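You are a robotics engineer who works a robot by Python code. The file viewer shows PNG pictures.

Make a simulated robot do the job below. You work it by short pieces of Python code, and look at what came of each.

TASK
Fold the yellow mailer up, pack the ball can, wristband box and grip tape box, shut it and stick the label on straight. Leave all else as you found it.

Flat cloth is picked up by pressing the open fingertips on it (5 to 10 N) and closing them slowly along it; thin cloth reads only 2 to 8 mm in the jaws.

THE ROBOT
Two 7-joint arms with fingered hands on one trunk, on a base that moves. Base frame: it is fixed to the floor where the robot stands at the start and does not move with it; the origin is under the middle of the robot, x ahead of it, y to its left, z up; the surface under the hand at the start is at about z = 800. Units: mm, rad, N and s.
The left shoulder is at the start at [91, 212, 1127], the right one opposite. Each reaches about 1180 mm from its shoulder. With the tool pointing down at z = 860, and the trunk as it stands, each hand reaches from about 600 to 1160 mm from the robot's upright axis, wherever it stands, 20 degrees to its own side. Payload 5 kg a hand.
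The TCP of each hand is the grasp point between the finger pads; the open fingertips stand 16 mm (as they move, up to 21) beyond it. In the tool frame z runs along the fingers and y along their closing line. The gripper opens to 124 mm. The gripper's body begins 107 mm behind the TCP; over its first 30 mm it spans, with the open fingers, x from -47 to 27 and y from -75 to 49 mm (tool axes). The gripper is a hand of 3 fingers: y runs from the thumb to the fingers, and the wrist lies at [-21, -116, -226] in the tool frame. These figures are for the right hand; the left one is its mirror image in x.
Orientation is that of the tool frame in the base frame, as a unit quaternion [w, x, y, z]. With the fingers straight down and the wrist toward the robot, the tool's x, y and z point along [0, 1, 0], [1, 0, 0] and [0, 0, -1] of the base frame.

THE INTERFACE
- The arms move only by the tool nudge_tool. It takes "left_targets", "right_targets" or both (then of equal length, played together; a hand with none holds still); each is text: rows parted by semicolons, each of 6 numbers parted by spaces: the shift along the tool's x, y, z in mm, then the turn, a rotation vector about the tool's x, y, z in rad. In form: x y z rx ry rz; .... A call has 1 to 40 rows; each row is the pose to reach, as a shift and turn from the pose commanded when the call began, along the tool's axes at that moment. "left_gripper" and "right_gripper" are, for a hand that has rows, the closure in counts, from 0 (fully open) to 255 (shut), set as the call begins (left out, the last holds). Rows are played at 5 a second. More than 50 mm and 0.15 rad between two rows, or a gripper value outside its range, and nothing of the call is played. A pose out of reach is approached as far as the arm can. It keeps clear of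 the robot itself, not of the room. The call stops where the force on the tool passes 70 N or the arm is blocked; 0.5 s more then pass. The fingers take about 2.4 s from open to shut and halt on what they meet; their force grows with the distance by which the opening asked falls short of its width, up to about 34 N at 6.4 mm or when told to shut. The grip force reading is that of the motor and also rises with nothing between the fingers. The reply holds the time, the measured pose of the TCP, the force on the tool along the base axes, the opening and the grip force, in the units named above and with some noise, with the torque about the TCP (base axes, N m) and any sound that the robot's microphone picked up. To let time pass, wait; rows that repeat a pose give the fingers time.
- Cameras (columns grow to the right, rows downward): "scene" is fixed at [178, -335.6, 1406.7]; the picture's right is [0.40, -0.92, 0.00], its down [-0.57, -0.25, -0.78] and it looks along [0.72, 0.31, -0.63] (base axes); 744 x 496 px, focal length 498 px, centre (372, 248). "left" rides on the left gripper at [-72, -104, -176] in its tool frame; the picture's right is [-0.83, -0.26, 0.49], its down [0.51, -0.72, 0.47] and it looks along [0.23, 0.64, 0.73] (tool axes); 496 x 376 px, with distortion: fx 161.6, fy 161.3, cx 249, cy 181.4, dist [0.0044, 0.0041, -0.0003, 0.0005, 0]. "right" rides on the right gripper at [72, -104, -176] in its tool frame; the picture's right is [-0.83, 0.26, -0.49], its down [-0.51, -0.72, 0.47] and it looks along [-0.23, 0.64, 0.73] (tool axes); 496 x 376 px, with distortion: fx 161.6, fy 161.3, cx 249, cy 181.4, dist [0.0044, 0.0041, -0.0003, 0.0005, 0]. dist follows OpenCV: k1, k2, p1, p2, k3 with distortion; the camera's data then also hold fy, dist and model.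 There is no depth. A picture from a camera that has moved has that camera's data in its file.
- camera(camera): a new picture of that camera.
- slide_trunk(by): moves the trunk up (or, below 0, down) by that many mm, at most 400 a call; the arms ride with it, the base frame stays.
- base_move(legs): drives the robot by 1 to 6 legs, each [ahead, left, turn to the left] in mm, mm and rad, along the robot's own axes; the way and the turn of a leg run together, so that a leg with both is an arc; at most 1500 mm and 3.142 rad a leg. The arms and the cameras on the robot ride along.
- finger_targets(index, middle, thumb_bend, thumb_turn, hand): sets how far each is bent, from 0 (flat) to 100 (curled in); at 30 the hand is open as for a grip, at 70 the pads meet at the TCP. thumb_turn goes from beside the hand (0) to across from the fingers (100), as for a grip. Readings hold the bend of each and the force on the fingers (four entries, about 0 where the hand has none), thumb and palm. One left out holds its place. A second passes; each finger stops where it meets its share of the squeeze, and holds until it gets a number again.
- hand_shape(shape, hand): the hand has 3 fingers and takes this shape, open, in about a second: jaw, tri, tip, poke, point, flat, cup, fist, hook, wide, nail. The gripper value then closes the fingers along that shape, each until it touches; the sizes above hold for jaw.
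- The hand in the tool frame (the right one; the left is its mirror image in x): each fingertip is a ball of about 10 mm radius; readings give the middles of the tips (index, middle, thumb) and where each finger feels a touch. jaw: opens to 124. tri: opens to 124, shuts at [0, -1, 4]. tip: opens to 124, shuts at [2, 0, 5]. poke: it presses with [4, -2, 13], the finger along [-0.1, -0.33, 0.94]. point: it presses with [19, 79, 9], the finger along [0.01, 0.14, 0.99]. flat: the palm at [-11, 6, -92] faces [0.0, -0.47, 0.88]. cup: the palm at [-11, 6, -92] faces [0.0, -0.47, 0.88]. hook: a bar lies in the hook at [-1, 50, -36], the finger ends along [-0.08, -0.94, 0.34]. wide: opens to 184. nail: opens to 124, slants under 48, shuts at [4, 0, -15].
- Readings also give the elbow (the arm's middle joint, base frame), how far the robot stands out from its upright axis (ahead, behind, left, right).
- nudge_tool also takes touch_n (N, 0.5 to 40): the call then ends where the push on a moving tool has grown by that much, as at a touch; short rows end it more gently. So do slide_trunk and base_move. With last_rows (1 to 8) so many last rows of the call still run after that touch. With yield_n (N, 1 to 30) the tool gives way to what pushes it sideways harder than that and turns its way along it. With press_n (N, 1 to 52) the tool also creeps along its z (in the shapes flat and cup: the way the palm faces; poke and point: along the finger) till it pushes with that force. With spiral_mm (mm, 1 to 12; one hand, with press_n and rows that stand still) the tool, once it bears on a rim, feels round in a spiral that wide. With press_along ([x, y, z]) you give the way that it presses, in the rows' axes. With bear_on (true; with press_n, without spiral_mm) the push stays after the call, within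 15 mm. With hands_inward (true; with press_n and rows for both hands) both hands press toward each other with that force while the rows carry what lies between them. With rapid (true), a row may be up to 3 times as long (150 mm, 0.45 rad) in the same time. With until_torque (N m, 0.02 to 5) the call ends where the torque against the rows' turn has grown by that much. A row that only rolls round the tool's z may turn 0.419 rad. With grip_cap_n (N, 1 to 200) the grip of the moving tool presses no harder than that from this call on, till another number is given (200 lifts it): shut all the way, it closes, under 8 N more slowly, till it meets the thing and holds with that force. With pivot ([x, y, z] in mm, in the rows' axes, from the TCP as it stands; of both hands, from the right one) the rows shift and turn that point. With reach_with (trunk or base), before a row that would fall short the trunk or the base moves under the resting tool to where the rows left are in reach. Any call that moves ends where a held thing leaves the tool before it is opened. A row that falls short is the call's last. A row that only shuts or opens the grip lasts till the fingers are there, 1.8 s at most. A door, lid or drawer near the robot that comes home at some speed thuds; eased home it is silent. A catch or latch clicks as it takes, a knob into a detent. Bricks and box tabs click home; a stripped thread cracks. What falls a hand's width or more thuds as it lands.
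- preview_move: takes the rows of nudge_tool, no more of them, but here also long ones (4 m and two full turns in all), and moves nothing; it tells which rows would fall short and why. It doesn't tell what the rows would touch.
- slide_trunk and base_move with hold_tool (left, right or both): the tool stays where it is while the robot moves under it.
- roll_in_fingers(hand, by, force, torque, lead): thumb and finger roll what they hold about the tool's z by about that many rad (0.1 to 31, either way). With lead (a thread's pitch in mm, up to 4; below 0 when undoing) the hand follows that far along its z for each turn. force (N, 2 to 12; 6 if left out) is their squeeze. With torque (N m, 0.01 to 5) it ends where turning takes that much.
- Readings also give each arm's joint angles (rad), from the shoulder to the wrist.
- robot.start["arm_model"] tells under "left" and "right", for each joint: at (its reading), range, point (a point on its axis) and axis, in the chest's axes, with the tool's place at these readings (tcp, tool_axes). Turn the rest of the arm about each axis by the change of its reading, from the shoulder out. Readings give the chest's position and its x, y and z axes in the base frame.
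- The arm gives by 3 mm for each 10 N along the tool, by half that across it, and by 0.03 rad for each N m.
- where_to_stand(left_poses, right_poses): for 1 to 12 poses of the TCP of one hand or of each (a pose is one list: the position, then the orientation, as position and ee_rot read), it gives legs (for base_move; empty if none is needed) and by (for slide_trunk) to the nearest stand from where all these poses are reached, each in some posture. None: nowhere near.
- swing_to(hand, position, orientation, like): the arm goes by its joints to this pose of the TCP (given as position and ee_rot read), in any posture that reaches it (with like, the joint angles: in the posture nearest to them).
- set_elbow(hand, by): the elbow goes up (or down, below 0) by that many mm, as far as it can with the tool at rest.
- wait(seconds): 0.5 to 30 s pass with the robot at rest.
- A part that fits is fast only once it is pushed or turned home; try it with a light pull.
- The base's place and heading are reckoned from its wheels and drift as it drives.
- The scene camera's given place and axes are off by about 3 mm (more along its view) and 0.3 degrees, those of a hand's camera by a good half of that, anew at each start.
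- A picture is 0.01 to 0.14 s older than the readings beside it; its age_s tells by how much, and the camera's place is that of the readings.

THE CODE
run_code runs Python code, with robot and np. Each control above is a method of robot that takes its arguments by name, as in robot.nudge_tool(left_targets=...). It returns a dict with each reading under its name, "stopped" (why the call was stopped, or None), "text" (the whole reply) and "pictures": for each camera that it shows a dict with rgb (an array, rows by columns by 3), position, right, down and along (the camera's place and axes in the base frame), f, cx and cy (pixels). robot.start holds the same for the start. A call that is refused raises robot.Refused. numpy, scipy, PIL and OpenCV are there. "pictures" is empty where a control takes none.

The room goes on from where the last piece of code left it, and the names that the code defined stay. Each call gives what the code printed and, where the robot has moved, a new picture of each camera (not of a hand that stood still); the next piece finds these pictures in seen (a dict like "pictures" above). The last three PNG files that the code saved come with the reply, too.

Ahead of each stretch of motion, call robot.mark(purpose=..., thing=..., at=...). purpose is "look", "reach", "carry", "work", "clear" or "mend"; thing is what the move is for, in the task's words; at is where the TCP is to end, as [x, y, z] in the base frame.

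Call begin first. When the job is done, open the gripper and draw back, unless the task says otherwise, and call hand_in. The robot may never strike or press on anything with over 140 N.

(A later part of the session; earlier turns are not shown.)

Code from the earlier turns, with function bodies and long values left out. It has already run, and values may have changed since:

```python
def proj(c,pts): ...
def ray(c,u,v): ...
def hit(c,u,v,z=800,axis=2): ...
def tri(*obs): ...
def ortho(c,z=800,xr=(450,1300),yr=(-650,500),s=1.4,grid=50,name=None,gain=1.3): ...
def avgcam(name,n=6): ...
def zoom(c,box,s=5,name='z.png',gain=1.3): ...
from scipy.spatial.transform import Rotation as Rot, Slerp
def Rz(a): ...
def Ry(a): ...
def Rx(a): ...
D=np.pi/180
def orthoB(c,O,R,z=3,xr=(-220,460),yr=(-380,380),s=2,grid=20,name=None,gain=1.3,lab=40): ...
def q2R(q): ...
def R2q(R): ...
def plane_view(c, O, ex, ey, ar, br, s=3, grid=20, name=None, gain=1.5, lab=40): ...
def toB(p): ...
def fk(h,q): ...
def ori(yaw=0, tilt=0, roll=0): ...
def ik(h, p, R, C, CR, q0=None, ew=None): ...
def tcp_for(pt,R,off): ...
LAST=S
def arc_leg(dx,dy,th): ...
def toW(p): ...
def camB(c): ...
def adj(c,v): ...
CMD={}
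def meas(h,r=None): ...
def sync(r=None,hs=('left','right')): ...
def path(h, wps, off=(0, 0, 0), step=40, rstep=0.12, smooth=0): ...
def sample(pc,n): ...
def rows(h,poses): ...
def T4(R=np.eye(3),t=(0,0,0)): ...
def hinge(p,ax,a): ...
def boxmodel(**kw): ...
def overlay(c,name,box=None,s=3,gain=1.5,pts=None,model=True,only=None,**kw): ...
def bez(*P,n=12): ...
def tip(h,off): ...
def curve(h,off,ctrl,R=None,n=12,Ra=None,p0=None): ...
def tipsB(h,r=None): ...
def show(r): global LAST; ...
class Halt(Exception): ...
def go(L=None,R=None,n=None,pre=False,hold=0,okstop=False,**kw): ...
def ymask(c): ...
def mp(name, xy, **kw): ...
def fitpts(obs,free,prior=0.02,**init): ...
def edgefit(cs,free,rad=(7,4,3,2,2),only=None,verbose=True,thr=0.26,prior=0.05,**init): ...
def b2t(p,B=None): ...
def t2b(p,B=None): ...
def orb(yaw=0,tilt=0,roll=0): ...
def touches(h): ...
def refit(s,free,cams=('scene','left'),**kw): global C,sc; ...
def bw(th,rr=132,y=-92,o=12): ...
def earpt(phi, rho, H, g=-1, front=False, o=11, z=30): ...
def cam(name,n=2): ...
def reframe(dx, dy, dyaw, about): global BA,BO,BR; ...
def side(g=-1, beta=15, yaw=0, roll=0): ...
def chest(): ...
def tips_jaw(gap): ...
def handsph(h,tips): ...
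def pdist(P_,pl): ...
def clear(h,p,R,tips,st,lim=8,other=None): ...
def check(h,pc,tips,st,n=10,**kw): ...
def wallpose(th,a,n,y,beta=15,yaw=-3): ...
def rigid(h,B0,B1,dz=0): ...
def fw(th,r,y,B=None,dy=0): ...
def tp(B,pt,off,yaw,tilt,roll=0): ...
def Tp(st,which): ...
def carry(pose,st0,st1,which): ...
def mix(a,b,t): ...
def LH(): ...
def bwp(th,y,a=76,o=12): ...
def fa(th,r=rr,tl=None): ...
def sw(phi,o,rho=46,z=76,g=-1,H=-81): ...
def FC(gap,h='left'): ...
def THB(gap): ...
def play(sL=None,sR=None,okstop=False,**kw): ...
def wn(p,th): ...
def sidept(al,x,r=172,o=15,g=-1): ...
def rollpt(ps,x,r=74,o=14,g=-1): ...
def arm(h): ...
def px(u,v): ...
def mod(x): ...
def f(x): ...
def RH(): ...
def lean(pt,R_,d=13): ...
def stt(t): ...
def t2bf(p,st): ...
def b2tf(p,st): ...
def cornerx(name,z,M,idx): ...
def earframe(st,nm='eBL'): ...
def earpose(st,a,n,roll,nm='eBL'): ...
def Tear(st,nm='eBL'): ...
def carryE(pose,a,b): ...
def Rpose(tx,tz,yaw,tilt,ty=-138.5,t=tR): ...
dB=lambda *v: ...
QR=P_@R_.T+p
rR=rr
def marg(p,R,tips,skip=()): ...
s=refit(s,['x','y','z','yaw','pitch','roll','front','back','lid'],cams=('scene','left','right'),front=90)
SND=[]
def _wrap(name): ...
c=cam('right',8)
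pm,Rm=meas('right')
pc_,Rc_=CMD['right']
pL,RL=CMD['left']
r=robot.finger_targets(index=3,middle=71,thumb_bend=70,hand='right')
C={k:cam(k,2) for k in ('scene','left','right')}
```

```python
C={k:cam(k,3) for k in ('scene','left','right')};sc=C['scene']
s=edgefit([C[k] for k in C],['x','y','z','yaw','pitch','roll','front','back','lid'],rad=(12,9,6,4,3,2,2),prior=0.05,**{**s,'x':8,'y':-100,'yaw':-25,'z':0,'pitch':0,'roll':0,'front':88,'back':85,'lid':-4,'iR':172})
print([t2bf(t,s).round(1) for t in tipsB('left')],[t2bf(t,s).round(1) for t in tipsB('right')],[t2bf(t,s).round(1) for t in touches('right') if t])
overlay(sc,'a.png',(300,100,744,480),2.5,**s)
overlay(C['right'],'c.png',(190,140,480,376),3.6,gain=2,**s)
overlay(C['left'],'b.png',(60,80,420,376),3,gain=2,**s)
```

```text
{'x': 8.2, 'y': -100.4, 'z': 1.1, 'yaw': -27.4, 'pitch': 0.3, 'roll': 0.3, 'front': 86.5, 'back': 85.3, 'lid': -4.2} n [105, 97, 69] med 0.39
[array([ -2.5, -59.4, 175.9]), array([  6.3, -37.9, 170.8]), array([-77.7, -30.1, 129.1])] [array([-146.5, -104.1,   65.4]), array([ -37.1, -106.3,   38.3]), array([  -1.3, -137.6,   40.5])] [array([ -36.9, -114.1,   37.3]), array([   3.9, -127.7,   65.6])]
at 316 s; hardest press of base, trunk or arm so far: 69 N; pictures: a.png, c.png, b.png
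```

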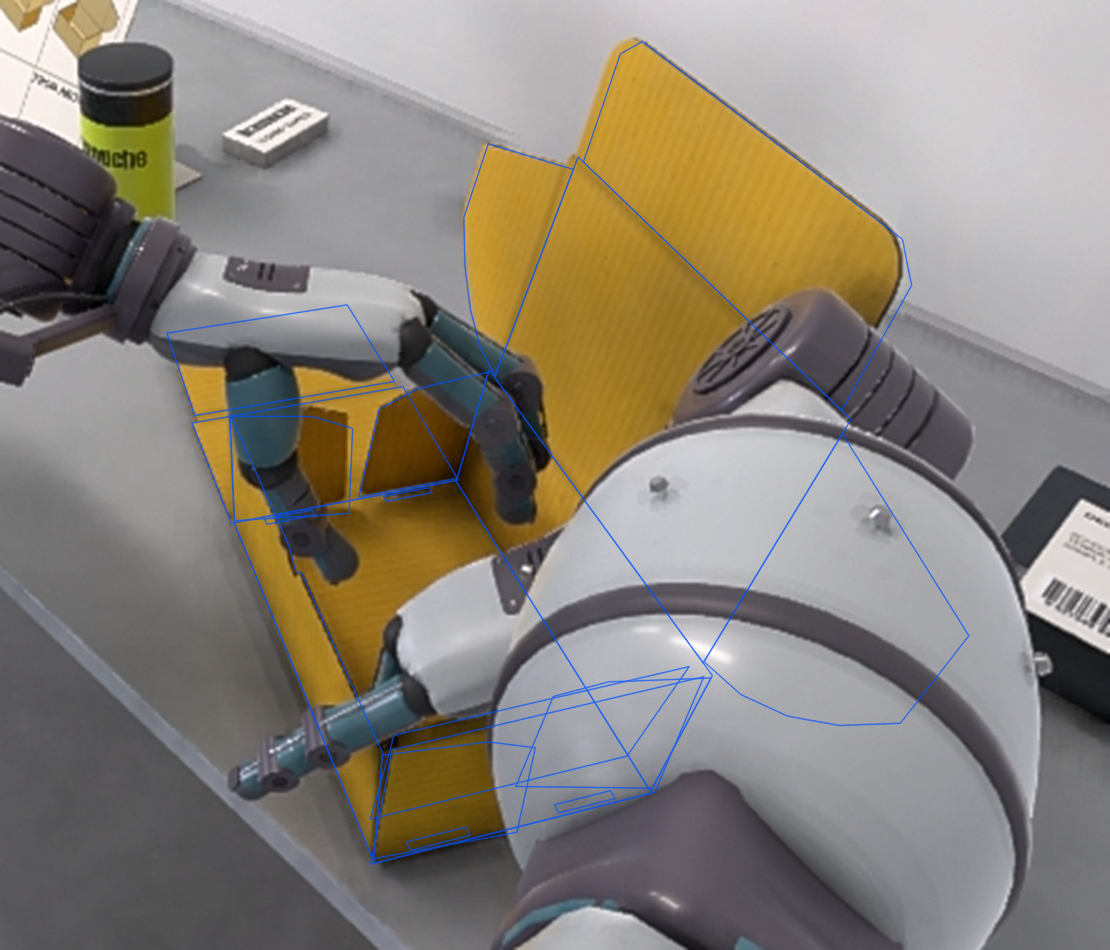

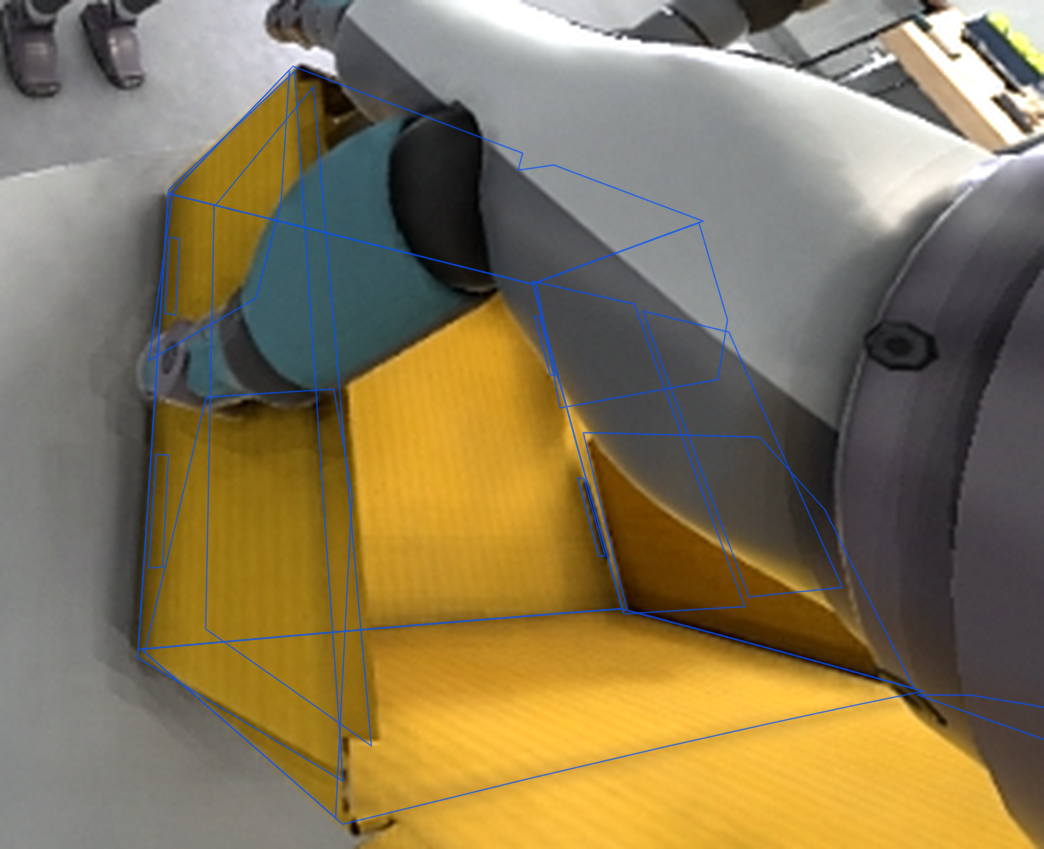

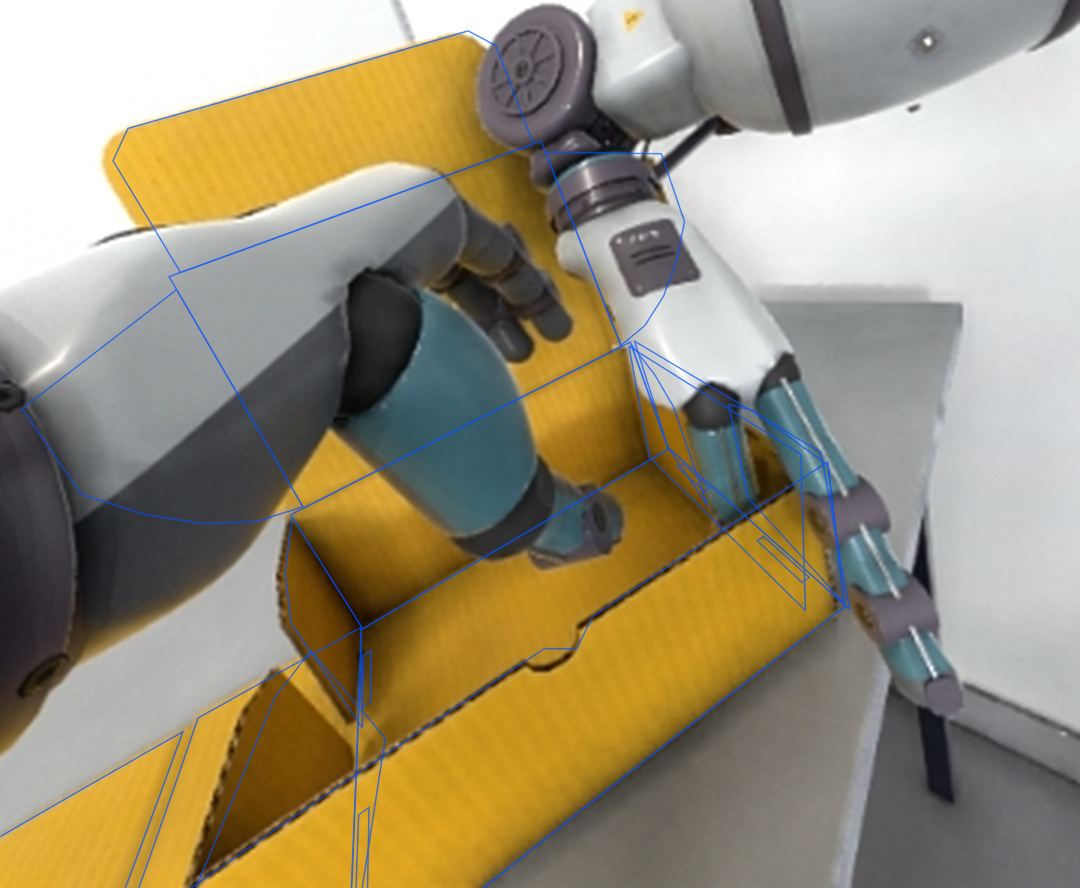

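```python
r=robot.wait(seconds=0.5);show(r)
print(r['right_fingertips'],r['right_bend'])
print([t2bf(t,s).round(1) for t in tipsB('right')],[t2bf(t,s).round(1) for t in touches('right') if t])
```

```text
t=316.3 stop=None
 left: B[ -44.8 -118.4  156.1] F[-0.1 -0.1  0.5] gap 73.6 g 0.1 elb[-232.  515.  277.] ff[0.0, 0.0, 0.1, 0.0, 0.1, 0.0] tips[[-21, -153, 177], [-3, -138, 172], [-74, -92, 130]]
 right: B[ -77.1 -195.6   44.7] F[-0.   0.5 -0.7] gap 134.7 g 1.8 elb[-413. -357.  336.] ff[0.0, 1.8, 0.0, 0.1, 1.7, 0.0] tips[[-169, -125, 65], [-72, -178, 38], [-58, -222, 39]]
   left_mean force [-0.05, 0.23, 0.03]
   right_mean force [-0.2, -0.39, 0.19]
   right_touch [None, [-8.0, 6.5, 7.0], [-6.6, -35.0, -18.0]]
[[15.3, 114.1, -24.6], [-15.8, 8.9, 6.6], [5.6, -31.8, 6.7]] [3.0, 69.0, 36.0, 98.0]
[array([-146.4, -103.4,   63.7]), array([ -35.6, -105.9,   37. ]), array([  -3.2, -138.5,   38.8])] [array([ -35.5, -114.6,   36.3]), array([   2.5, -127.3,   63.6])]
at 316 s; hardest press of base, trunk or arm so far: 69 N; pictures: scene
```

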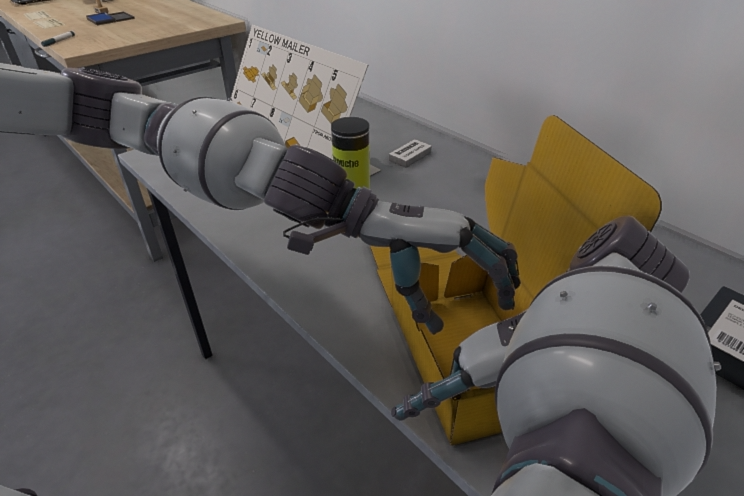

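```python
sync()
s=refit(s,['x','y','z','yaw','pitch','roll','front','back','lid'],cams=('scene','left','right'),yaw=-26.5)
BX=dict(x=s['x'],y=s['y'],yaw=s['yaw'])
st=dict(s)
def setR(pose=None):
    global QR,rR
    p,R_,t_=RH()
    if pose: p,R_=pose
    nm,P_,rr=handsph('right',t_);QR=P_@R_.T+p;rR=rr
    return [(n,t2b(q).round().astype(int).tolist(),int(r_)) for n,q,r_ in zip(nm,QR,rr)]
print(setR()[10:])
Mst={n:pl for n,pl in boxmodel(**st).items() if not n.startswith('slot') and n not in('sR','iR','eBR','eFR')}
def marg(p,R,tips):
    tr=np.array(tips)*[-1,1,1]
    nm,P_,rr=handsph('left',tr);P_=P_@R.T+p
    d={}
    for n,pl in Mst.items():
        v=pdist(P_,pl)-1-rr;d[n+':'+nm[v.argmin()]]=v.min()
    v=(np.linalg.norm(P_[:,None]-QR[None],axis=2)-rR[None]).min(1)-rr;d['R:'+nm[v.argmin()]]=v.min()
    k=min(d,key=d.get);return round(float(d[k]),1),k
tS=np.array([[-13,102,-14],[15.5,107,-9],[0,-45,5.]])
out=[]
for yaw in (-105,-90,-75,-60):
  for tilt in (0,10,20,30):
    for roll in (-10,0,10,20):
      for x in (52,60):
        R_=orb(yaw,tilt,roll);p=b2t((x,-122,116))-R_@tS[1]
        out.append((*marg(p,R_,tS),yaw,tilt,roll,x,t2b(p+R_@tS[0]).round().tolist(),round(np.linalg.norm(p+R_@[21,-116,-226]-np.array([-684,448,484])))))
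out.sort(reverse=True);print(*out[:12],sep='\n')
```

```text
{'x': 9.8, 'y': -100.6, 'z': -0.3, 'yaw': -27.1, 'pitch': -1.2, 'roll': -0.2, 'front': 87.2, 'back': 83.7, 'lid': -3.4} n [118, 106, 73] med 0.45
[('th', [-13, -136, 151], 22), ('th', [-3, -139, 123], 23), ('th', [4, -142, 102], 17), ('th', [8, -143, 72], 16), ('thT', [-5, -139, 39], 10), ('palm', [-45, -96, 153], 21), ('palm', [-53, -121, 153], 21), ('palm', [-4, -106, 183], 21), ('palm', [-12, -131, 183], 21), ('ring', [34, -123, 213], 38), ('wrist', [75, -136, 275], 62), ('cam', [37, -222, 225], 20), ('cam', [38, -189, 228], 12)]
(8.2, 'R:idxT', -90, 30, 10, 60, [31.0, -118.0, 113.0], 942)
(7.2, 'R:idxK', -90, 20, 10, 60, [31.0, -117.0, 114.0], 928)
(6.0, 'R:idxT', -75, 30, -10, 60, [31.0, -120.0, 122.0], 939)
(5.7, 'R:idxT', -75, 20, -10, 60, [32.0, -121.0, 124.0], 929)
(4.6, 'R:idxT', -75, 30, 0, 60, [31.0, -123.0, 118.0], 903)
(4.5, 'R:idx', -90, 20, 20, 60, [32.0, -119.0, 110.0], 895)
(2.7, 'front:cam', -90, 30, 20, 60, [32.0, -120.0, 109.0], 910)
(2.7, 'R:idxK', -90, 10, 20, 60, [32.0, -118.0, 110.0], 883)
(2.5, 'R:idxK', -60, 30, -10, 60, [32.0, -128.0, 122.0], 867)
(1.9, 'R:idxT', -90, 30, 10, 52, [23.0, -118.0, 113.0], 935)
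(1.9, 'R:idxT', -90, 20, 10, 52, [23.0, -117.0, 114.0], 920)
(1.5, 'R:idxK', -90, 10, 10, 60, [31.0, -117.0, 115.0], 917)
at 316 s; hardest press of base, trunk or arm so far: 69 N; pictures: none, as the robot has not moved
```

```python
tL=np.array(LAST['left_fingertips']);TL=tL[2]
Rq=orb(-38,15,-5);pq=b2t((-57,32,84))-Rq@TL
w=curve('left',TL,[b2t((-62,0,135)),b2t((-55,32,125)),b2t((-57,32,84))],Rq,n=8)
Pv=b2t((-20,-122,0))
for a in np.linspace(0,23,7)[1:]:
    M=Rz(a*D);w.append((M@(b2t((-57,32,84))-Pv)+Pv,Rq))
pc=path('left',w,TL,step=22,rstep=0.11)
check('left',pc,tL*[-1,1,1],st,n=14,lim=8,other=RH())
robot.mark(purpose='mend',thing='yellow mailer',at=toW(pc[0][-1][0]).tolist())
r=go(L=pc,okstop=True)
c_=Rz(20*D)@(np.array([s['x'],s['y'],0])-Pv)+Pv
s=refit(s,['x','y','z','yaw','pitch','roll','front','back','lid'],cams=('scene','left','right'),x=c_[0],y=c_[1],yaw=s['yaw']+20,rad=(12,9,6,4,3,2,2),lid=-1)
print([t2bf(t,s).round(1) for t in tipsB('right')],r['right_fingertips'])
overlay(sc,'a.png',(250,80,694,480),2.5,**s)
```

```text
8 [-27.   3.  99.] ['front:th 2']
  9 [-38.  -0.  99.] ['front:th -2']
  10 [-49.  -5.  99.] ['front:thT -9']
  11 [-59. -10.  99.] ['front:thT -4', 'otherhand:idxK 6']
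  12 [-69. -15.  99.] ['front:thT 6', 'otherhand:idxK -2']
  13 [-79. -22.  99.] ['otherhand:idxK -9']
t=318.3 stop=None
 left: B[-72.1 -85.4  98.7] F[-0.1  0.1  0.6] gap 72.8 g 0.0 elb[-187.  494.  431.] ff[0.0, 0.1, 0.0, 0.0, 0.6, 0.0] tips[[-61, -130, 106], [-39, -120, 106], [-91, -44, 83]]
 right: B[ -77.2 -195.4   44.6] F[-0.3 -0.7  0.1] gap 134.1 g 0.9 elb[-413. -357.  336.] ff[0.1, 1.3, 0.1, 0.0, 1.3, 0.0] tips[[-169, -125, 65], [-71, -179, 39], [-59, -220, 39]]
   left_touch [None, None, [-8.6, -62.6, -17.5]]
   right_touch [None, [-8.6, 1.5, 7.8], [-4.7, -26.1, 6.7]]
{'x': -21.0, 'y': -88.4, 'z': -0.5, 'yaw': -10.5, 'pitch': -1.6, 'roll': -0.2, 'front': 85.9, 'back': 83.5, 'lid': -3.8} n [120, 94, 69] med 0.5
[array([-137.4,  -63.3,   69. ]), array([-31.3, -98.1,  39.6]), array([ -12.2, -136.4,   39. ])] [[15.3, 114.1, -24.6], [-16.4, 7.3, 5.7], [4.4, -30.1, 7.1]]
at 319 s; hardest press of base, trunk or arm so far: 69 N; pictures: scene, left, a.png
```

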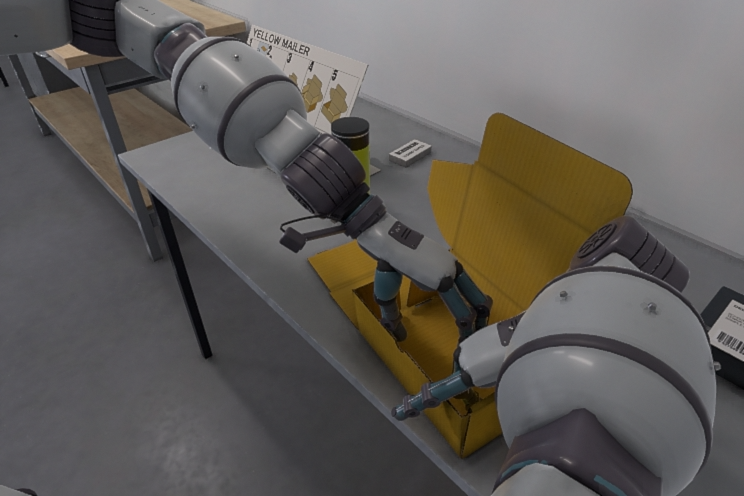

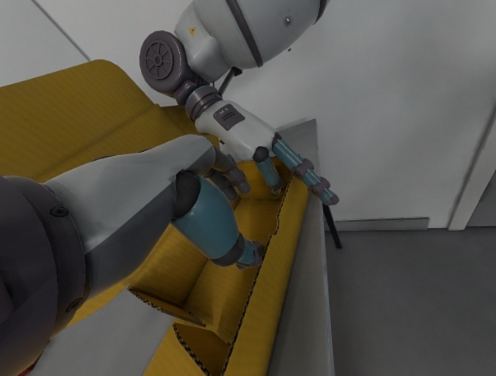

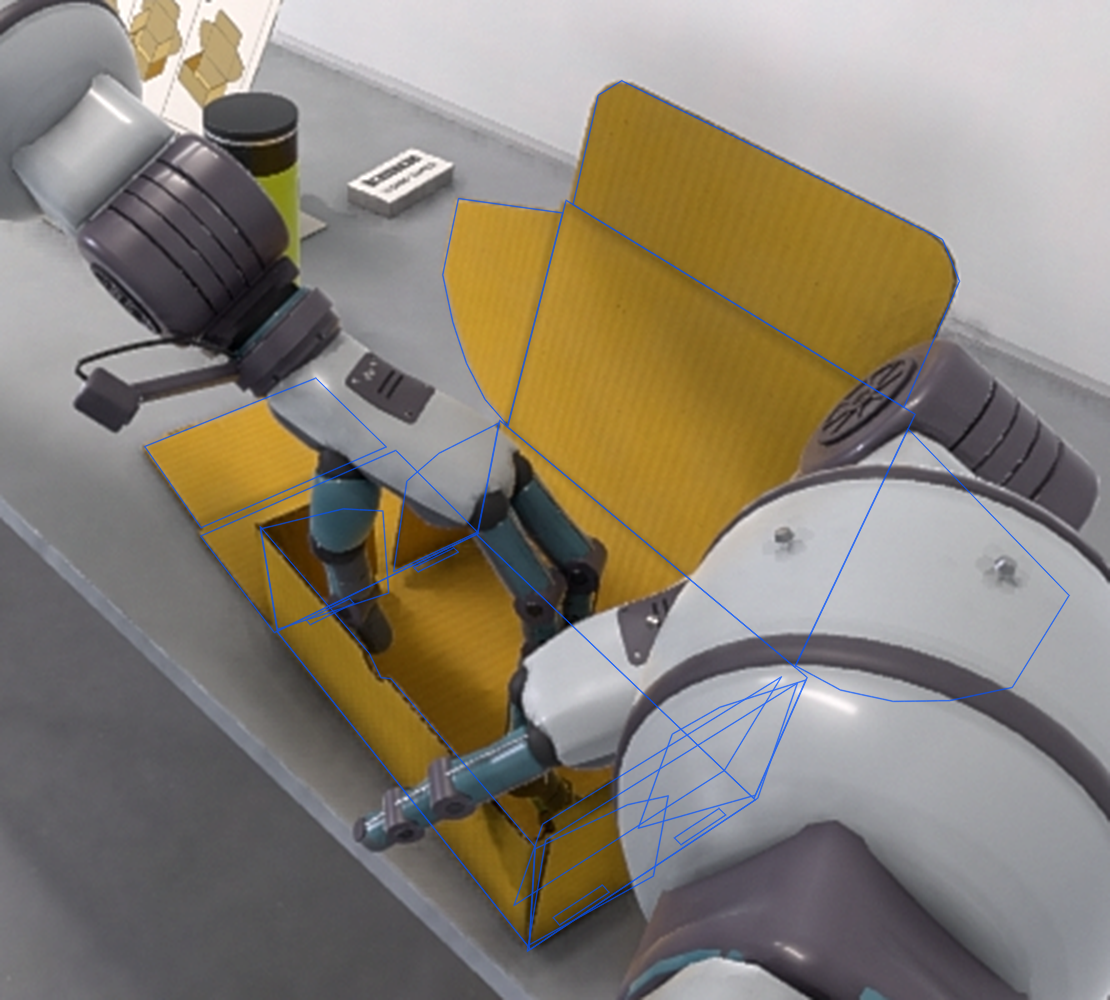

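```python
robot.mark(purpose='work',thing='right inner wall of the mailer',at=toW(CMD['right'][0]).tolist())
r=robot.finger_targets(thumb_bend=72,hand='right');show(r)
print(r['right_fingertips'],r['right_bend'])
s=refit(s,['x','y','z','yaw','pitch','roll','front','back','lid'],cams=('scene','left','right'),rad=(9,6,4,3,2,2))
print([t2bf(t,s).round(1) for t in tipsB('right')])
```

```text
t=320.5 stop=None
 left: B[-72.2 -85.7  98.2] F[-0.2  1.1  0.5] gap 72.7 g 0.0 elb[-187.  494.  431.] ff[0.0, 0.0, 0.1, 0.0, 0.0, 0.0] tips[[-61, -131, 106], [-39, -121, 105], [-92, -45, 83]]
 right: B[ -76.6 -194.5   44.3] F[ 0.5  0.7 -0.3] gap 137.4 g 1.6 elb[-413. -357.  336.] ff[0.1, 1.1, 0.0, 0.0, 1.6, 0.1] tips[[-169, -124, 65], [-66, -184, 38], [-55, -224, 47]]
   left_mean force [-0.14, -0.17, -0.01]
   right_mean force [0.14, -0.11, 0.26]
   right_touch [None, [-8.0, -4.9, 8.4], [-3.1, -31.9, -1.9]]
[[15.3, 114.1, -24.6], [-15.2, 0.4, 6.0], [5.1, -36.1, -0.9]] [3.0, 71.0, 50.0, 98.0]
{'x': -20.6, 'y': -90.1, 'z': -1.1, 'yaw': -8.8, 'pitch': -1.8, 'roll': -0.2, 'front': 84.9, 'back': 83.3, 'lid': -3.8} n [118, 94, 66] med 0.49
[array([-139.1,  -56.5,   69.9]), array([-29.4, -99.5,  39.9]), array([ -11.8, -137.2,   47.6])]
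at 321 s; hardest press of base, trunk or arm so far: 69 N; pictures: scene, right
```

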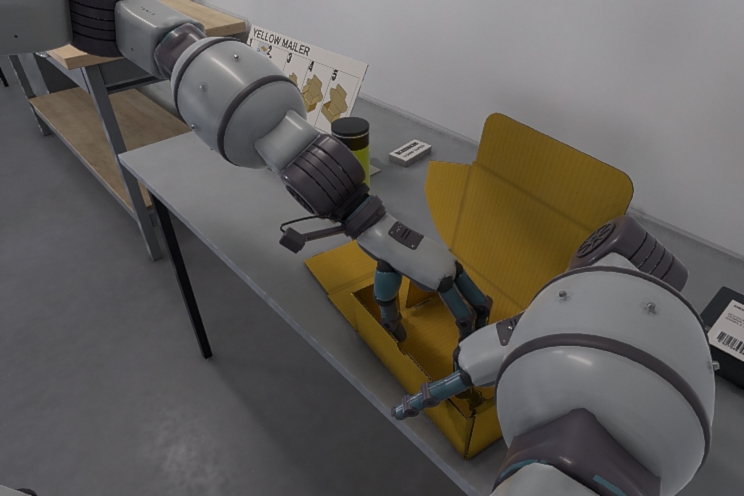

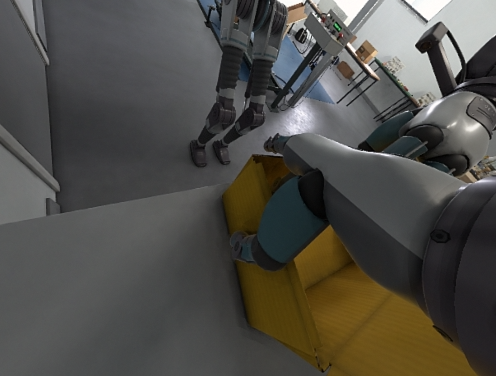

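```python
sync()
BX=dict(x=s['x']-1,y=s['y'],yaw=s['yaw'])
st=dict(s)
print(setR()[10:])
Mst={n:pl for n,pl in boxmodel(**st).items() if not n.startswith('slot') and n not in('sR','iR','eBR','eFR')}
out=[]
for gap in (72,124,180):
  tt=tips_jaw(gap);tt[:,0]*=-1
  if gap==180: tt=np.array([[-9.1,100.0,-17.5],[16.2,100.6,-17.4],[1.1,-102.5,-18.4]])
  for yaw in (-100,-85,-70,-55):
    for tilt in (5,15,25,35):
      for roll in (-20,-10,0,10):
        for x in (54,62):
          R_=orb(yaw,tilt,roll);p=b2t((x,-122,115))-R_@tt[1]
          ti=t2b(p+R_@tt[0])
          if abs(ti[1]+122)<14 and ti[2]<113: continue
          out.append((*marg(p,R_,tt),gap,yaw,tilt,roll,x,ti.round().tolist(),round(np.linalg.norm(p+R_@[21,-116,-226]-np.array([-684,448,484])))))
out.sort(reverse=True);print(*out[:22],sep='\n')
```

```text
[('th', [-22, -129, 150], 22), ('th', [-13, -136, 125], 23), ('th', [-6, -141, 105], 17), ('th', [-2, -144, 77], 16), ('thT', [-12, -137, 47], 10), ('palm', [-40, -81, 153], 21), ('palm', [-55, -102, 153], 21), ('palm', [-4, -104, 182], 21), ('palm', [-20, -125, 182], 21), ('ring', [27, -132, 213], 38), ('wrist', [61, -157, 274], 62), ('cam', [-2, -227, 224], 20), ('cam', [10, -195, 228], 12)]
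(9.6, 'R:idxK', 124, -70, 35, -10, 62, [38.0, -128.0, 118.0], 843)
(8.7, 'R:idx', 124, -55, 35, -20, 62, [40.0, -131.0, 122.0], 818)
(8.3, 'R:idxK', 180, -70, 25, -10, 62, [38.0, -128.0, 119.0], 836)
(7.9, 'R:idxK', 180, -55, 25, -20, 62, [40.0, -132.0, 123.0], 807)
(7.5, 'R:idxK', 180, -70, 25, -20, 54, [30.0, -126.0, 123.0], 860)
(7.0, 'R:idxK', 180, -85, 15, 0, 62, [37.0, -124.0, 115.0], 862)
(6.4, 'R:idx', 124, -70, 25, -10, 62, [39.0, -129.0, 119.0], 839)
(6.0, 'R:idxK', 124, -85, 35, 0, 54, [30.0, -124.0, 115.0], 865)
(5.7, 'R:idx', 72, -70, 35, -10, 62, [38.0, -128.0, 118.0], 849)
(5.0, 'R:idxK', 180, -70, 25, 0, 62, [38.0, -130.0, 115.0], 808)
(4.8, 'R:idx', 72, -55, 35, -20, 62, [40.0, -131.0, 122.0], 827)
(4.7, 'dL:wrist', 124, -85, 25, 0, 62, [38.0, -124.0, 115.0], 865)
(4.6, 'R:idxK', 124, -55, 25, -20, 62, [41.0, -132.0, 123.0], 814)
(4.0, 'dL:wrist', 180, -70, 15, -20, 62, [39.0, -127.0, 123.0], 864)
(3.9, 'R:idxK', 180, -85, 25, 0, 54, [29.0, -124.0, 115.0], 860)
(3.8, 'R:idxK', 180, -70, 15, -10, 62, [38.0, -129.0, 119.0], 834)
(3.6, 'R:idxK', 124, -70, 35, -10, 54, [30.0, -128.0, 118.0], 836)
(3.3, 'R:idxK', 180, -70, 15, -20, 54, [31.0, -127.0, 123.0], 857)
(3.2, 'R:idxK', 180, -85, 5, 0, 62, [37.0, -124.0, 115.0], 865)
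(3.1, 'dL:wrist', 180, -70, 25, -20, 62, [38.0, -126.0, 123.0], 867)
(2.9, 'R:idxK', 124, -55, 35, -20, 54, [32.0, -131.0, 122.0], 811)
(2.8, 'dL:wrist', 124, -70, 25, -20, 54, [31.0, -127.0, 123.0], 866)
at 321 s; hardest press of base, trunk or arm so far: 69 N; pictures: none, as the robot has not moved
```

```python
Pv=b2t((-20,-119,43));ax=Rz(BX['yaw']*D)@[1,0,0]
def rotabout(pose,P_,axis,deg):
    M=Rot.from_rotvec(np.array(axis)*deg*D).as_matrix();return M@(pose[0]-P_)+P_,M@pose[1]
Rn=rotabout(CMD['right'],Pv,ax,18)
print(setR(Rn))
print(clear('right',*Rn,np.array(LAST['right_fingertips']),{**st,'iR':168},lim=8))
out=[]
for gap in (72,124):
  tt=tips_jaw(gap);tt[:,0]*=-1
  for yaw in (-100,-85,-70,-55):
    for tilt in (5,15,25,35):
      for roll in (-20,-10,0,10):
        for x in (50,58):
          R_=orb(yaw,tilt,roll);p=b2t((x,-122,115))-R_@tt[1]
          ti=t2b(p+R_@tt[0])
          if abs(ti[1]+122)<14 and ti[2]<113: continue
          out.append((*marg(p,R_,tt),gap,yaw,tilt,roll,x,ti.round().tolist(),round(np.linalg.norm(p+R_@[21,-116,-226]-np.array([-684,448,484])))))
out.sort(reverse=True);print(*out[:22],sep='\n')
```

```text
[('idxM', [-88, -123, 133], 15), ('idx', [-106, -106, 126], 12), ('idxK', [-124, -90, 120], 16), ('idx', [-134, -78, 104], 14), ('idxT', [-140, -66, 83], 10), ('midM', [-69, -98, 141], 15), ('mid', [-63, -94, 114], 12), ('midK', [-57, -90, 87], 16), ('mid', [-46, -93, 65], 14), ('midT', [-30, -99, 45], 10), ('th', [-22, -162, 142], 22), ('th', [-13, -161, 116], 23), ('th', [-6, -159, 95], 17), ('th', [-2, -154, 68], 16), ('thT', [-12, -137, 41], 10), ('palm', [-40, -117, 159], 21), ('palm', [-55, -137, 152], 21), ('palm', [-4, -147, 180], 21), ('palm', [-20, -167, 174], 21), ('ring', [27, -184, 200], 38), ('wrist', [61, -227, 251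], 62), ('cam', [-2, -277, 182], 20), ('cam', [10, -249, 195], 12)]
['eFR:thT -8', 'sR:thT -1', 'iR:midT -3', 'dR:wrist 3']
(21.5, 'base:thT', 124, -70, 35, 0, 58, [35.0, -130.0, 115.0], 809)
(21.1, 'lid:mid', 124, -70, 35, -10, 58, [34.0, -128.0, 118.0], 840)
(19.7, 'lid:mid', 124, -70, 25, -10, 58, [35.0, -129.0, 119.0], 836)
(19.4, 'lid:midK', 72, -70, 35, -10, 58, [34.0, -128.0, 118.0], 846)
(19.3, 'lid:mid', 124, -55, 35, -20, 58, [36.0, -131.0, 122.0], 814)
(18.8, 'R:idxK', 124, -55, 35, -10, 58, [37.0, -134.0, 118.0], 787)
(17.8, 'R:idxT', 124, -70, 35, -10, 50, [26.0, -128.0, 118.0], 833)
(17.8, 'R:idxT', 72, -70, 35, -10, 50, [26.0, -128.0, 118.0], 839)
(17.6, 'R:idxT', 124, -70, 25, -10, 50, [27.0, -129.0, 119.0], 828)
(17.5, 'R:idxT', 124, -55, 35, -20, 50, [28.0, -131.0, 122.0], 807)
(17.5, 'R:idxT', 72, -55, 35, -20, 50, [28.0, -131.0, 122.0], 816)
(17.5, 'R:idxK', 124, -55, 25, -20, 50, [29.0, -132.0, 123.0], 804)
(17.0, 'lid:midK', 124, -70, 15, -10, 58, [35.0, -129.0, 119.0], 841)
(16.7, 'dR:midK', 72, -70, 25, -10, 58, [35.0, -129.0, 119.0], 846)
(16.6, 'R:idxT', 124, -70, 35, 0, 50, [27.0, -130.0, 115.0], 802)
(16.5, 'dL:wrist', 124, -85, 25, 0, 50, [26.0, -124.0, 115.0], 854)
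(16.3, 'R:idxK', 72, -70, 35, 0, 58, [35.0, -130.0, 115.0], 814)
(16.2, 'R:idxK', 124, -70, 25, 0, 58, [35.0, -130.0, 115.0], 805)
(15.5, 'lid:midK', 124, -55, 25, -20, 58, [37.0, -132.0, 123.0], 811)
(15.3, 'R:idxK', 124, -55, 35, -10, 50, [29.0, -134.0, 118.0], 780)
(15.0, 'R:idxK', 72, -55, 35, -10, 58, [37.0, -134.0, 118.0], 795)
(14.8, 'R:idxK', 72, -55, 25, -20, 50, [29.0, -132.0, 123.0], 818)
at 321 s; hardest press of base, trunk or arm so far: 69 N; pictures: none, as the robot has not moved
```

```python
tL=np.array(LAST['left_fingertips']);ML_=tL[1]
Rp=orb(-70,25,-10)
w=curve('left',ML_,[b2t((30,-25,118)),b2t((54,-60,128)),b2t((54,-121,124))],Rp,n=10)
pcL=path('left',w,ML_,step=22,rstep=0.1)
n=max(7,int(np.ceil(pcL[1][-1])))
sL=sample(pcL,n);sR=[rotabout(CMD['right'],Pv,ax,18*min(1,(i+1)/4)) for i in range(n)]
for a,b in zip(sL,sR): setR(b);print(marg(a[0],a[1],tL))
robot.mark(purpose='reach',thing='top of the right double wall',at=toW(sL[-1][0]).tolist())
r=play(sL,sR,okstop=True)
s=refit(s,['x','y','z','yaw','pitch','roll','front','back','lid'],cams=('scene','left','right'),rad=(10,7,4,3,2,2))
print([t2bf(t,s).round(1) for t in tipsB('right')],[t2bf(t,s).round(1) for t in tipsB('left')])
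overlay(C['right'],'c.png',(190,140,480,376),3.6,gain=2,**s)
overlay(C['left'],'b.png',(120,40,420,300),3.4,gain=2,**s)
```

```text
(14.7, 'R:idxK')
(29.1, 'R:idxK')
(36.6, 'lid:midK')
(28.2, 'lid:midK')
(23.1, 'lid:midK')
(19.6, 'R:idxK')
(9.2, 'R:idxK')
t=323.2 stop=None
 left: B[  -8.1 -178.   113. ] F[-0.2 -0.3  0.6] gap 72.7 g 0.1 elb[-211.  405.  318.] ff[0.0, 0.0, 0.0, 0.0, 0.1, 0.0] tips[[-9, -222, 129], [15, -219, 127], [-17, -137, 90]]
 right: B[ -77.6 -195.3   48.4] F[ 0.4 -0.1 -0.4] gap 126.1 g 1.3 elb[-430. -364.  320.] ff[0.1, 1.4, 0.1, 0.0, 1.7, 0.1] tips[[-171, -133, 85], [-67, -183, 46], [-65, -219, 51]]
   right_touch [None, [-7.9, -4.5, 5.1], [0.3, -21.0, 2.9]]
  off by left [ 1.7 -0.6  2.5]
{'x': -24.1, 'y': -87.7, 'z': 1.4, 'yaw': -8.9, 'pitch': -0.5, 'roll': -0.7, 'front': 86.4, 'back': 83.2, 'lid': -2.2} n [131, 51, 72] med 0.42
[array([-137.2,  -68.9,   84. ]), array([ -27.1, -101.5,   43.9]), array([ -19.6, -136.6,   48.4])] [array([  37.1, -131.9,  125.8]), array([  59.7, -124.8,  123.2]), array([ 15.9, -48.4,  88.3])]
at 323 s; hardest press of base, trunk or arm so far: 69 N; pictures: scene, right, left, c.png, b.png
```

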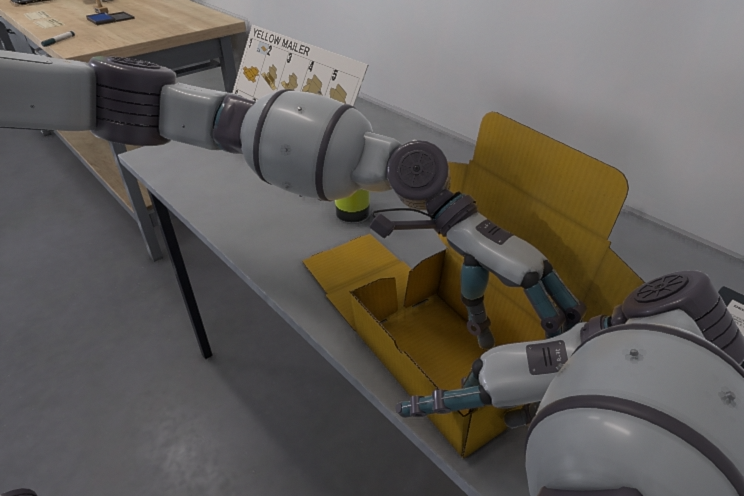

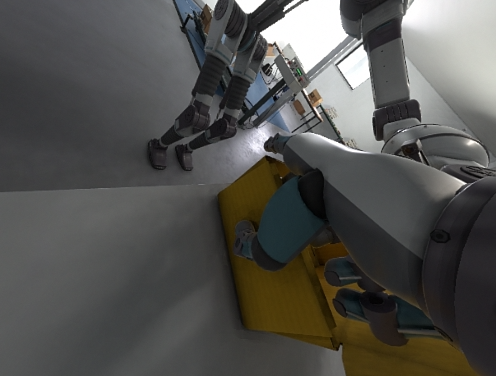

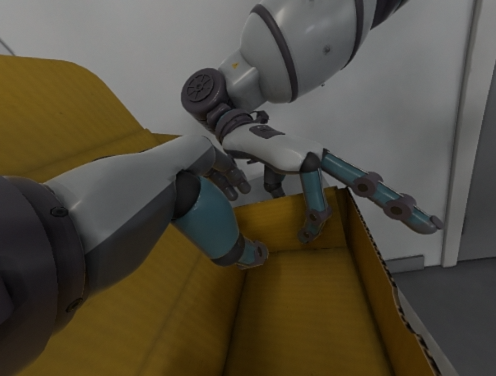

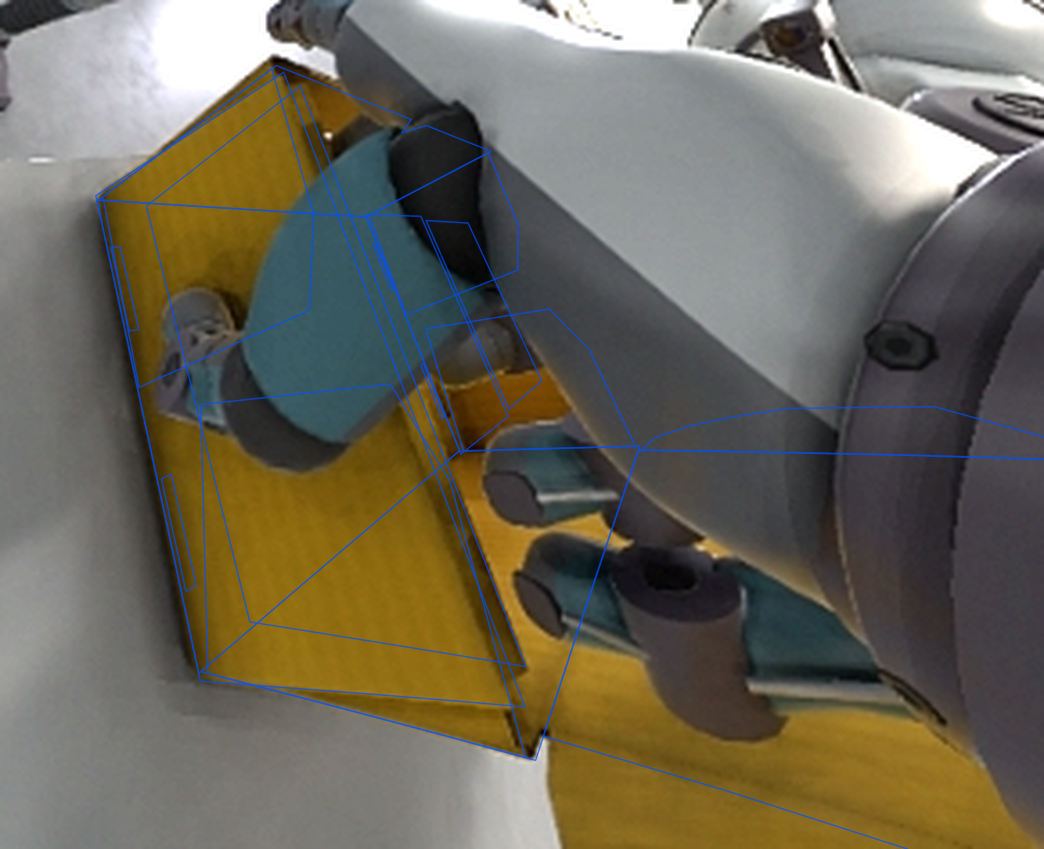

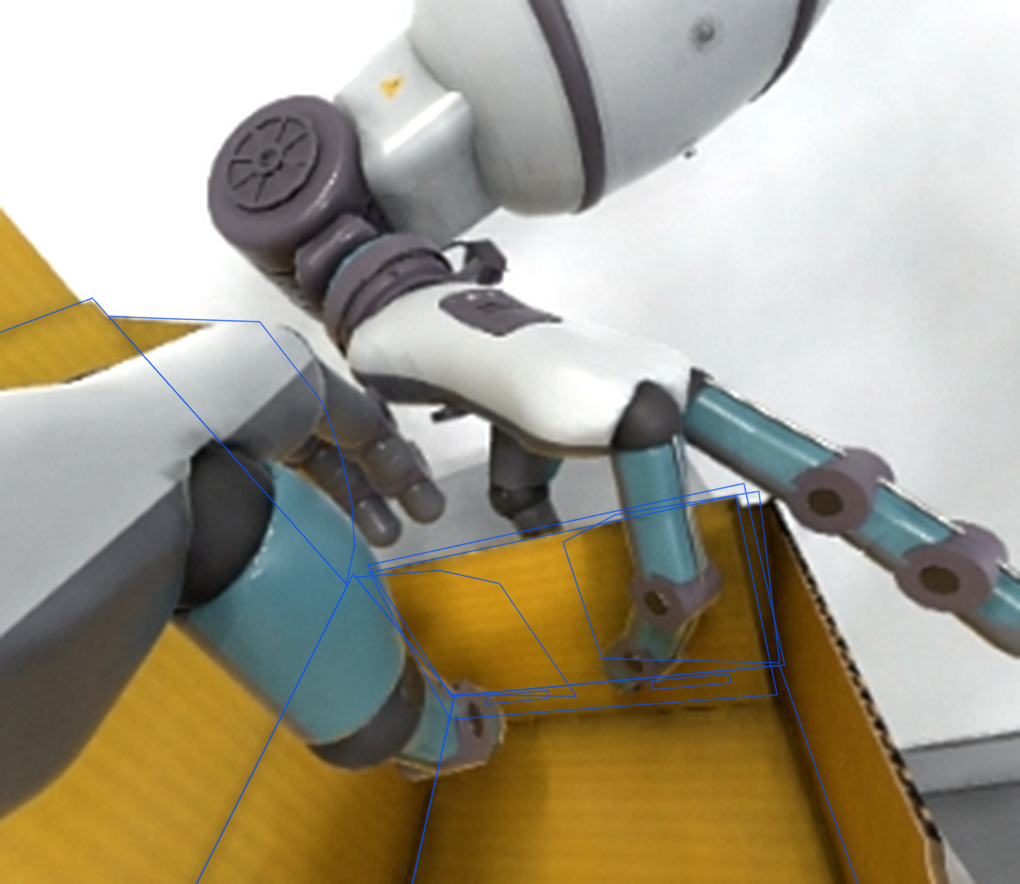

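```python
sync(hs=['left'])
BX=dict(x=s['x'],y=s['y'],yaw=s['yaw'])
p,R_=CMD['left'];p1=p+dB(-3,4,-3)
robot.mark(purpose='work',thing='top of the right double wall',at=toW(p1+[0,0,-6]).tolist())
down=lambda h:(CMD[h][1].T@np.array([0,0,-1.])).round(4).tolist()
r=play([(p1,R_)]*7,None,press_n=14,press_along=down('left'),bear_on=True,okstop=True)
print(r['left_fingertips'],r['right_fingertips'])
s=refit(s,['x','y','z','yaw','pitch','roll','front','back','lid'],cams=('scene','left','right'))
print([t2bf(t,s).round(1) for t in tipsB('right')],[t2bf(t,s).round(1) for t in tipsB('left')],[t2bf(t,s).round(1) for t in touches('left') if t])
zoom(C['right'],(190,140,480,376),3.6,'c.png',2)
zoom(C['left'],(200,150,400,290),5,'b.png',2.2)
```

```text
t=325.1 stop=None
 left: B[ -11.2 -175.6   93.9] F[-0.9 -1.5 11.7] gap 73.6 g 0.1 elb[-217.  407.  295.] ff[0.0, 10.6, 0.0, 0.0, 0.0, 0.1] tips[[-12, -219, 111], [12, -220, 109], [-19, -135, 70]]
 right: B[ -78.5 -196.2   46.5] F[ 0.1 -0.9  0. ] gap 121.9 g 1.9 elb[-434. -366.  316.] ff[0.0, 1.3, 0.1, 0.0, 2.5, 0.1] tips[[-172, -134, 83], [-68, -184, 44], [-70, -219, 53]]
   left_mean force [-0.87, -0.35, 7.99]
   left_still pressing with 14
   left_touch [None, [17.9, 43.7, 8.2], None]
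   right_mean force [0.06, -0.41, 0.23]
   right_touch [None, [-7.8, -5.9, 3.7], [0.8, -16.1, 1.1]]
  off by left [ -0.8  -2.  -16.1]
[[-8.2, 45.9, 5.3], [16.0, 49.6, 5.3], [0.0, -47.6, 2.6]] [[15.3, 114.1, -24.6], [-15.2, 0.4, 6.0], [7.3, -21.0, -11.5]]
{'x': -23.9, 'y': -86.7, 'z': 0.6, 'yaw': -9.0, 'pitch': -0.6, 'roll': -0.1, 'front': 85.2, 'back': 83.5, 'lid': -2.1} n [130, 49, 75] med 0.47
[array([-137.8,  -70.3,   83.6]), array([ -27.6, -103.2,   43.9]), array([ -23.9, -137.6,   52.2])] [array([  33.6, -129.3,  109.6]), array([  57.8, -126.1,  107.4]), array([ 12.7, -47. ,  69.7])] [array([  57.7, -122.1,  101.6])]
at 325 s; hardest press of base, trunk or arm so far: 69 N; pictures: scene, right, left, c.png, b.png
```

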